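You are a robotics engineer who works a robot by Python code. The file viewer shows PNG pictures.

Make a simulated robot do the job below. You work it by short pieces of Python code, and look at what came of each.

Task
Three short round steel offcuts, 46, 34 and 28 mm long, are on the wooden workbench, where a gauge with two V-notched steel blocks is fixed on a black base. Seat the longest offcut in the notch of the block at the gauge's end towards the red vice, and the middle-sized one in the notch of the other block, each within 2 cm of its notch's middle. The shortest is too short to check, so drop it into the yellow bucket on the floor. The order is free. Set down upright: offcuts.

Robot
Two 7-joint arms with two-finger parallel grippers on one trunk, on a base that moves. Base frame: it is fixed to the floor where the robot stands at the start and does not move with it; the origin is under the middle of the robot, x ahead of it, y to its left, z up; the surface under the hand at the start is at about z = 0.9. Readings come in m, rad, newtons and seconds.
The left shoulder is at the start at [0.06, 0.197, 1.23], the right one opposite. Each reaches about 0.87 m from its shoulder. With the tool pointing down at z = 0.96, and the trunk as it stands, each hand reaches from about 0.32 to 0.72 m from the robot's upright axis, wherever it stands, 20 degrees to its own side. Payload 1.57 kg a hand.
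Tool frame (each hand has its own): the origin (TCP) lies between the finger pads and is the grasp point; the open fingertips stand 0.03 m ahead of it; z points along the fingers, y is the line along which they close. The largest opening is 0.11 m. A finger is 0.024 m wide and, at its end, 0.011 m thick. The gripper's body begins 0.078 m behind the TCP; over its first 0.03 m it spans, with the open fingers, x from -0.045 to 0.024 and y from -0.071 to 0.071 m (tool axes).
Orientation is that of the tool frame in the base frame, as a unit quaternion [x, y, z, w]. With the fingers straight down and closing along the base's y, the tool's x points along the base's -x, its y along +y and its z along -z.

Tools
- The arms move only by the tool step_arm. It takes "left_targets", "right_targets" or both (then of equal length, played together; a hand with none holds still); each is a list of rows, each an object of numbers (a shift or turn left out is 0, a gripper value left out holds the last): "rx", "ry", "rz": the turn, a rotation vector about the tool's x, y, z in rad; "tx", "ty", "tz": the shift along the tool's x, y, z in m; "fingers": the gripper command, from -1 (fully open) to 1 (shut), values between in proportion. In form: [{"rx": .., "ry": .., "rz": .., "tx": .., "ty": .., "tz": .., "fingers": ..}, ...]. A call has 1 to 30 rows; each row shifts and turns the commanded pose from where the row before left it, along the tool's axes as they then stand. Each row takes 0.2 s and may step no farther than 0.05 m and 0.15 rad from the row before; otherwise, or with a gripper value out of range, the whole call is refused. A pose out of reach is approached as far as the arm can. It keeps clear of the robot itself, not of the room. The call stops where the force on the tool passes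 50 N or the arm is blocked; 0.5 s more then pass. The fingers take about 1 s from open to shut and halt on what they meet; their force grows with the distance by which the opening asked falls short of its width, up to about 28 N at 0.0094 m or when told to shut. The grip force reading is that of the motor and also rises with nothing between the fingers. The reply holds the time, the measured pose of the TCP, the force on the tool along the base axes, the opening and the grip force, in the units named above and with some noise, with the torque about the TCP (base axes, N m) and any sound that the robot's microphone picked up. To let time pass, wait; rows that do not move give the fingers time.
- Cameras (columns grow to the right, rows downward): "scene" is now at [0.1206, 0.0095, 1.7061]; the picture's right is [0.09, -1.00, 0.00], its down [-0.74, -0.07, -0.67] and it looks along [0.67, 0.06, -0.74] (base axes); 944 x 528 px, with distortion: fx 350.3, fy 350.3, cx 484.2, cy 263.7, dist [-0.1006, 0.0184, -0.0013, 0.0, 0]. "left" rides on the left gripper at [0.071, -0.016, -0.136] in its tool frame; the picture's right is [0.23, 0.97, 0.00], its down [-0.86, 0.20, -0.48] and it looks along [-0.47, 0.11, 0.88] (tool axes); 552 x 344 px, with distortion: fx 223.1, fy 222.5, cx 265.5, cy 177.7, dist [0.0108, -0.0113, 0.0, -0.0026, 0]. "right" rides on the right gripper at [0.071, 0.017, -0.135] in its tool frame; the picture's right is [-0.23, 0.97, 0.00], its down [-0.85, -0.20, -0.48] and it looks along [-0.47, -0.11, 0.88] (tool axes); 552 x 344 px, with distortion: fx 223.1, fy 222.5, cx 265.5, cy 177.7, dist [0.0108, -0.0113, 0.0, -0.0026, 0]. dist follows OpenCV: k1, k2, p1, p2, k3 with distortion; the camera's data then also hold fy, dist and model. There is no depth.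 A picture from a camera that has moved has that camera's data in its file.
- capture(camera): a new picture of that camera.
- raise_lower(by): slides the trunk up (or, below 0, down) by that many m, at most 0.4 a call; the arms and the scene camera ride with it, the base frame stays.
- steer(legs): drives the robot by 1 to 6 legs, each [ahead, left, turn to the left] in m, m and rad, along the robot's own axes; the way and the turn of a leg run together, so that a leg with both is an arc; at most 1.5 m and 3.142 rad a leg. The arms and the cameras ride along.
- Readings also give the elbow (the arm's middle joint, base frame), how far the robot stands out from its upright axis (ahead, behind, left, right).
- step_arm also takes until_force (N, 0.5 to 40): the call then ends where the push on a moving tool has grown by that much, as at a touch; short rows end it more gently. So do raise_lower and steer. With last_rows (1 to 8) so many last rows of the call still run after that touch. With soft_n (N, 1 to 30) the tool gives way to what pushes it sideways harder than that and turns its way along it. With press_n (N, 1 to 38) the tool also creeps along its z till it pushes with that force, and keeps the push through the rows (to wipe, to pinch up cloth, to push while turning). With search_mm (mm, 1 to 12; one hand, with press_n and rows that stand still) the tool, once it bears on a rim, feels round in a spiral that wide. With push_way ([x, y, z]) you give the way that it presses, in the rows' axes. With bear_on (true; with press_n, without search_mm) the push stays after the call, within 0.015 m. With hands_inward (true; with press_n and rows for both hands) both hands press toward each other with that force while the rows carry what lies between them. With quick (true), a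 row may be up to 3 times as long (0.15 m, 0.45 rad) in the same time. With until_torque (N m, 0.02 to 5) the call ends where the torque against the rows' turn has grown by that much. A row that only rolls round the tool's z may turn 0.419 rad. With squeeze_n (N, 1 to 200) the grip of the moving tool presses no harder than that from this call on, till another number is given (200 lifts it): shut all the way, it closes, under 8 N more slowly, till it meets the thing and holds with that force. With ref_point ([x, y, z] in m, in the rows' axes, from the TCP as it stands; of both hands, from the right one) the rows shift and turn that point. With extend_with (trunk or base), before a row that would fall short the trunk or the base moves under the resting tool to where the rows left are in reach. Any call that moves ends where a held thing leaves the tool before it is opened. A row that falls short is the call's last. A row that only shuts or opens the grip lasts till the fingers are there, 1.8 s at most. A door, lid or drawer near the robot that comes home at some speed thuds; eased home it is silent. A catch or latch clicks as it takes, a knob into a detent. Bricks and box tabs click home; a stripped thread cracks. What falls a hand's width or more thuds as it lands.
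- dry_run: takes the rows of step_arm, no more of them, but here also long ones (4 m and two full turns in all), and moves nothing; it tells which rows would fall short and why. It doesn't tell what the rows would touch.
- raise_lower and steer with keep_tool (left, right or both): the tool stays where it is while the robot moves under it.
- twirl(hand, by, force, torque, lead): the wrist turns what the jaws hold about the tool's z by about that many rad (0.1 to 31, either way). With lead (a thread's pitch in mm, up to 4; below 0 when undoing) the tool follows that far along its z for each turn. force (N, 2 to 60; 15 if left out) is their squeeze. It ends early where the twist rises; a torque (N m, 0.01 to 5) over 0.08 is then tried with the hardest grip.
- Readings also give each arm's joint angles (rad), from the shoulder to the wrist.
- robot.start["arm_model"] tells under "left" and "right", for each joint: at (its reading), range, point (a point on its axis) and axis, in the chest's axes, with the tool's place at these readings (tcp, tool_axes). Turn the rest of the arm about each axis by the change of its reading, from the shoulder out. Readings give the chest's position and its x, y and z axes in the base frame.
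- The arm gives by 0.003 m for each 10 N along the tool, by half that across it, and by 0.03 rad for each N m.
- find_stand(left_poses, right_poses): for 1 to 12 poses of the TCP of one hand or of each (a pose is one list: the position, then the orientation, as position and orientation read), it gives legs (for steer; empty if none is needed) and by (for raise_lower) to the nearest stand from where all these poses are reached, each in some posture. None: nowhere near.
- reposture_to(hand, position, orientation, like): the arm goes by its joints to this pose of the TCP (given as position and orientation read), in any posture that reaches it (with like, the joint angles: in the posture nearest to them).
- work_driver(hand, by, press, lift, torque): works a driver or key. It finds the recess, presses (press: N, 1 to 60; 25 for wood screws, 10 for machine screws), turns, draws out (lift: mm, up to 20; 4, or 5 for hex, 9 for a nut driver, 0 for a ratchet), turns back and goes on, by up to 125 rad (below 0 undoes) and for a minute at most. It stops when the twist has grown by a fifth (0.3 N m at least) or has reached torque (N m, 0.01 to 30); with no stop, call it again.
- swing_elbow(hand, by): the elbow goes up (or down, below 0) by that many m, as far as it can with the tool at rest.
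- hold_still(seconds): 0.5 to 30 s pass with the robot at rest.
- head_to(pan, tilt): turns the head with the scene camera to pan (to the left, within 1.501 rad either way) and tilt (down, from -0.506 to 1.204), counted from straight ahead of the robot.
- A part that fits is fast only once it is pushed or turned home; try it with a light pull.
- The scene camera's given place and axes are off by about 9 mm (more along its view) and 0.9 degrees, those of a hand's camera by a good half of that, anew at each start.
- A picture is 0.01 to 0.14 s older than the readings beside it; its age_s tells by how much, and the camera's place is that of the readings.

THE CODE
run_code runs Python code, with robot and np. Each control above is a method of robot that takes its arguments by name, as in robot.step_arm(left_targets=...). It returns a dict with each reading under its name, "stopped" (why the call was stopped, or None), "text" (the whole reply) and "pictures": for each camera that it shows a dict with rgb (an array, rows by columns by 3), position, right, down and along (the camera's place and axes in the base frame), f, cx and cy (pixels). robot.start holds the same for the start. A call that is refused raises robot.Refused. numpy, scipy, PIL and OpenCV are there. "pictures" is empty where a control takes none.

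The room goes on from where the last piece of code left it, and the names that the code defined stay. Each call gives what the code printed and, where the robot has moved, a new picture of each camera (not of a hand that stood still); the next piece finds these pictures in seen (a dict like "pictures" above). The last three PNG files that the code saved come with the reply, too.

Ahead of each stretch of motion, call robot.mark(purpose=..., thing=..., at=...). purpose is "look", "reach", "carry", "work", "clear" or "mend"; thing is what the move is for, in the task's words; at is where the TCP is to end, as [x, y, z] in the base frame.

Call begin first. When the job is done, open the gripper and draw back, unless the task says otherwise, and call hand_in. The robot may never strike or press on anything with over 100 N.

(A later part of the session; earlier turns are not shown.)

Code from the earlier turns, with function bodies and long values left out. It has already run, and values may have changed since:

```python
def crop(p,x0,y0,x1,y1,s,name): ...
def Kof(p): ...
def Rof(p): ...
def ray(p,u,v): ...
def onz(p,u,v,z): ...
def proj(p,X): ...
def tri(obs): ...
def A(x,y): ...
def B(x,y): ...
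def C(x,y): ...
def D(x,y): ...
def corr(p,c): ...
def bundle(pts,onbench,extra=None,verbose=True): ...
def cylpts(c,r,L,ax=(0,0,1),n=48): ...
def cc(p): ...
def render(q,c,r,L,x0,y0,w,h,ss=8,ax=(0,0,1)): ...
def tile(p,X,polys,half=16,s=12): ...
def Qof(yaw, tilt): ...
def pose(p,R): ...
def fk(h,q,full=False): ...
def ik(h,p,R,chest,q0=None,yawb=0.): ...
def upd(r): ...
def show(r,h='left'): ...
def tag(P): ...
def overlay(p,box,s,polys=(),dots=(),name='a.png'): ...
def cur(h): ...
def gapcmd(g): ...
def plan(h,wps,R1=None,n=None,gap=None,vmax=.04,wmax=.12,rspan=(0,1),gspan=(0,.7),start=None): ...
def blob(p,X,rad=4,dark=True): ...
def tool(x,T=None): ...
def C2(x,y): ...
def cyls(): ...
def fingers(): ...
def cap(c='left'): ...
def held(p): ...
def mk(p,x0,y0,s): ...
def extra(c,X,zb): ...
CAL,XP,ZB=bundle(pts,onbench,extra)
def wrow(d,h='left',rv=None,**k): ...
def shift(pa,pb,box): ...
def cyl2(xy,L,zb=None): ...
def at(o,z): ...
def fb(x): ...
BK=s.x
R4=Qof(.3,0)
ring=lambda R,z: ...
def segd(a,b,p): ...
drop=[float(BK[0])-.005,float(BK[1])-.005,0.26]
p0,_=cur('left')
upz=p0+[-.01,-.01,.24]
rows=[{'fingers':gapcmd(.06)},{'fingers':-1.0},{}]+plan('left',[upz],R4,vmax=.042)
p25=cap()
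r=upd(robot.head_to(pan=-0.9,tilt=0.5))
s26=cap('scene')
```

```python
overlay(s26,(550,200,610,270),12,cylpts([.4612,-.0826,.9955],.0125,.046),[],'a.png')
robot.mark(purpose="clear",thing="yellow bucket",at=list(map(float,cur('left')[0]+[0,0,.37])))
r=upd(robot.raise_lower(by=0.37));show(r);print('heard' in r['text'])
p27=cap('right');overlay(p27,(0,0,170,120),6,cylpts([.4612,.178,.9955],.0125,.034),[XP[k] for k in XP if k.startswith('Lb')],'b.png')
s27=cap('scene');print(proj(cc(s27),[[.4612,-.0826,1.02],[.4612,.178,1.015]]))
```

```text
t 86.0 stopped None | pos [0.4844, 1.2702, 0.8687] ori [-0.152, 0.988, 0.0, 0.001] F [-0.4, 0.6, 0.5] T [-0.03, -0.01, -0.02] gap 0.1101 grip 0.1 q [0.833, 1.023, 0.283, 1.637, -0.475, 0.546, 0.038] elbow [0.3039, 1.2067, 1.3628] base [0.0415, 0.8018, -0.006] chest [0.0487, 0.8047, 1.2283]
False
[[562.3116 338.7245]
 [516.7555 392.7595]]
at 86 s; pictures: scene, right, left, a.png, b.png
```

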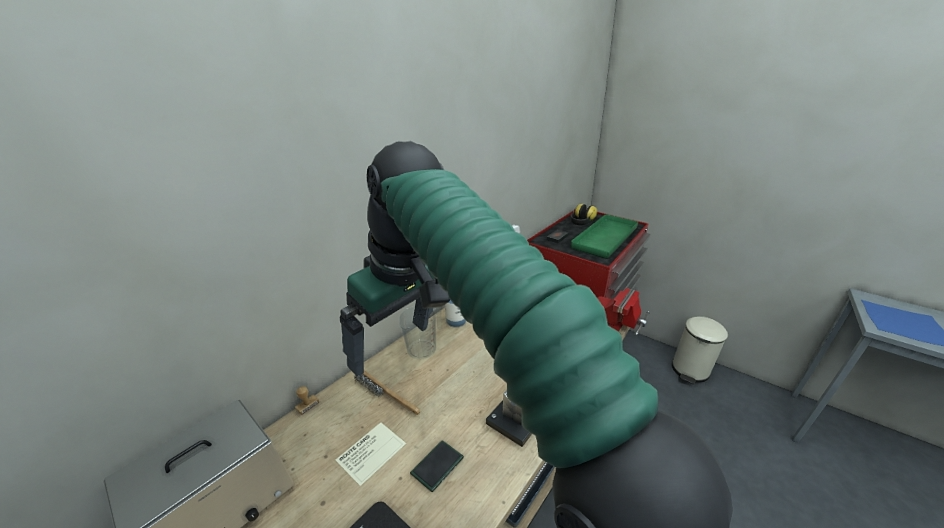

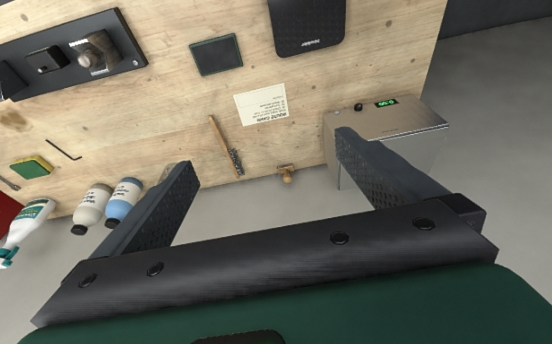

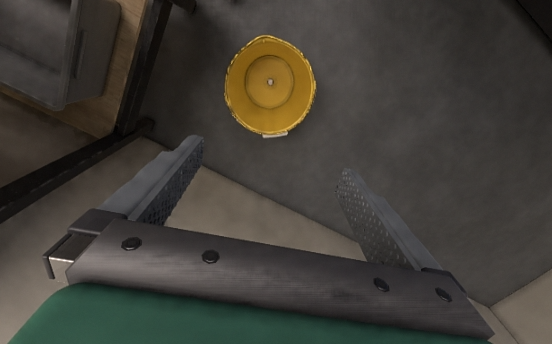

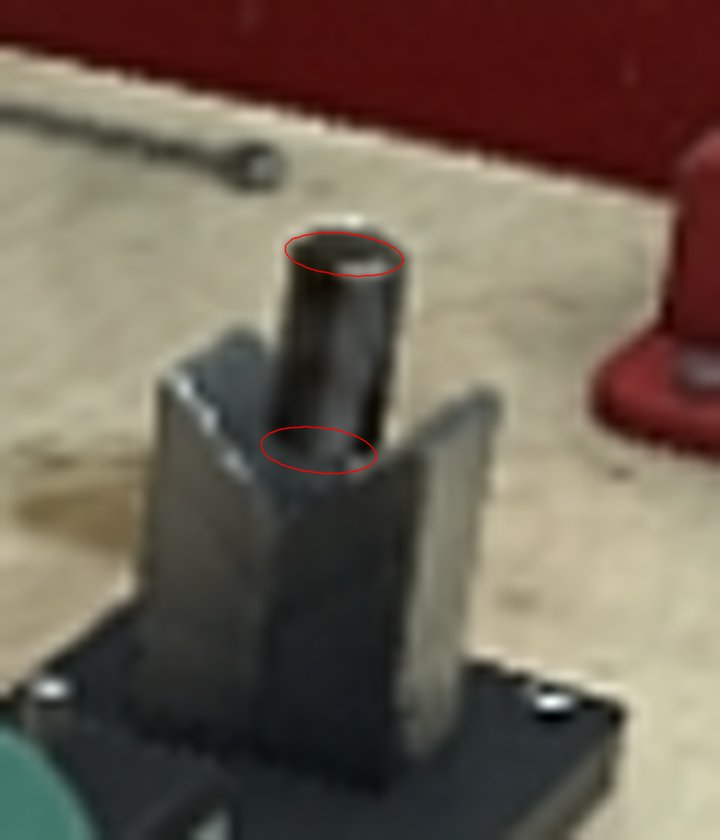

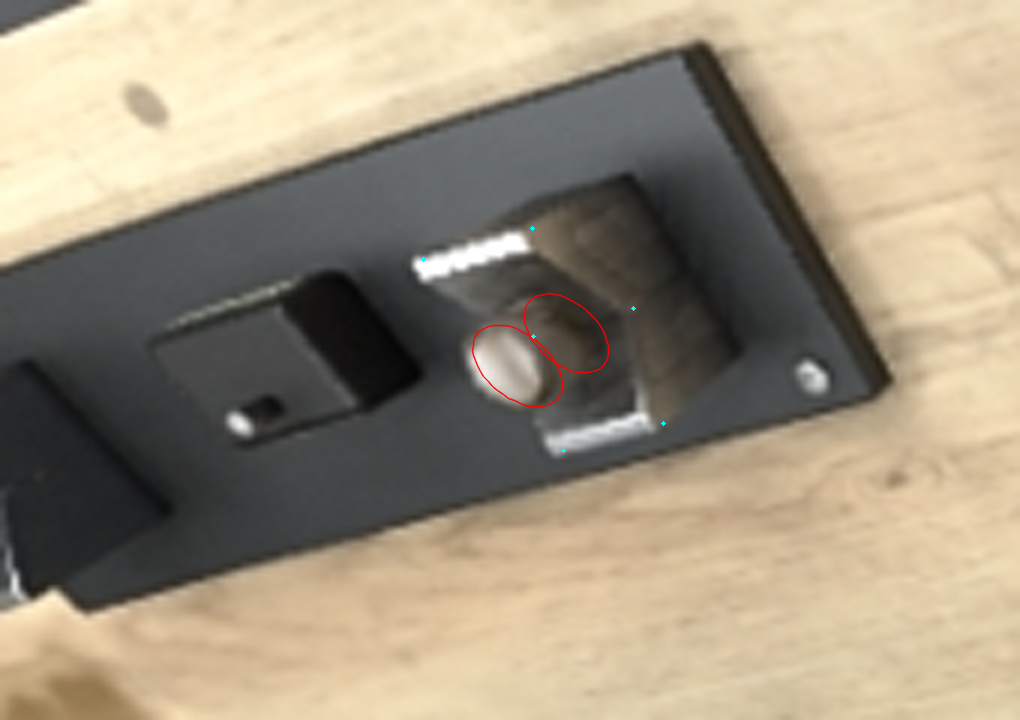

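Request:
hand_in()

```text
Handed in.
```

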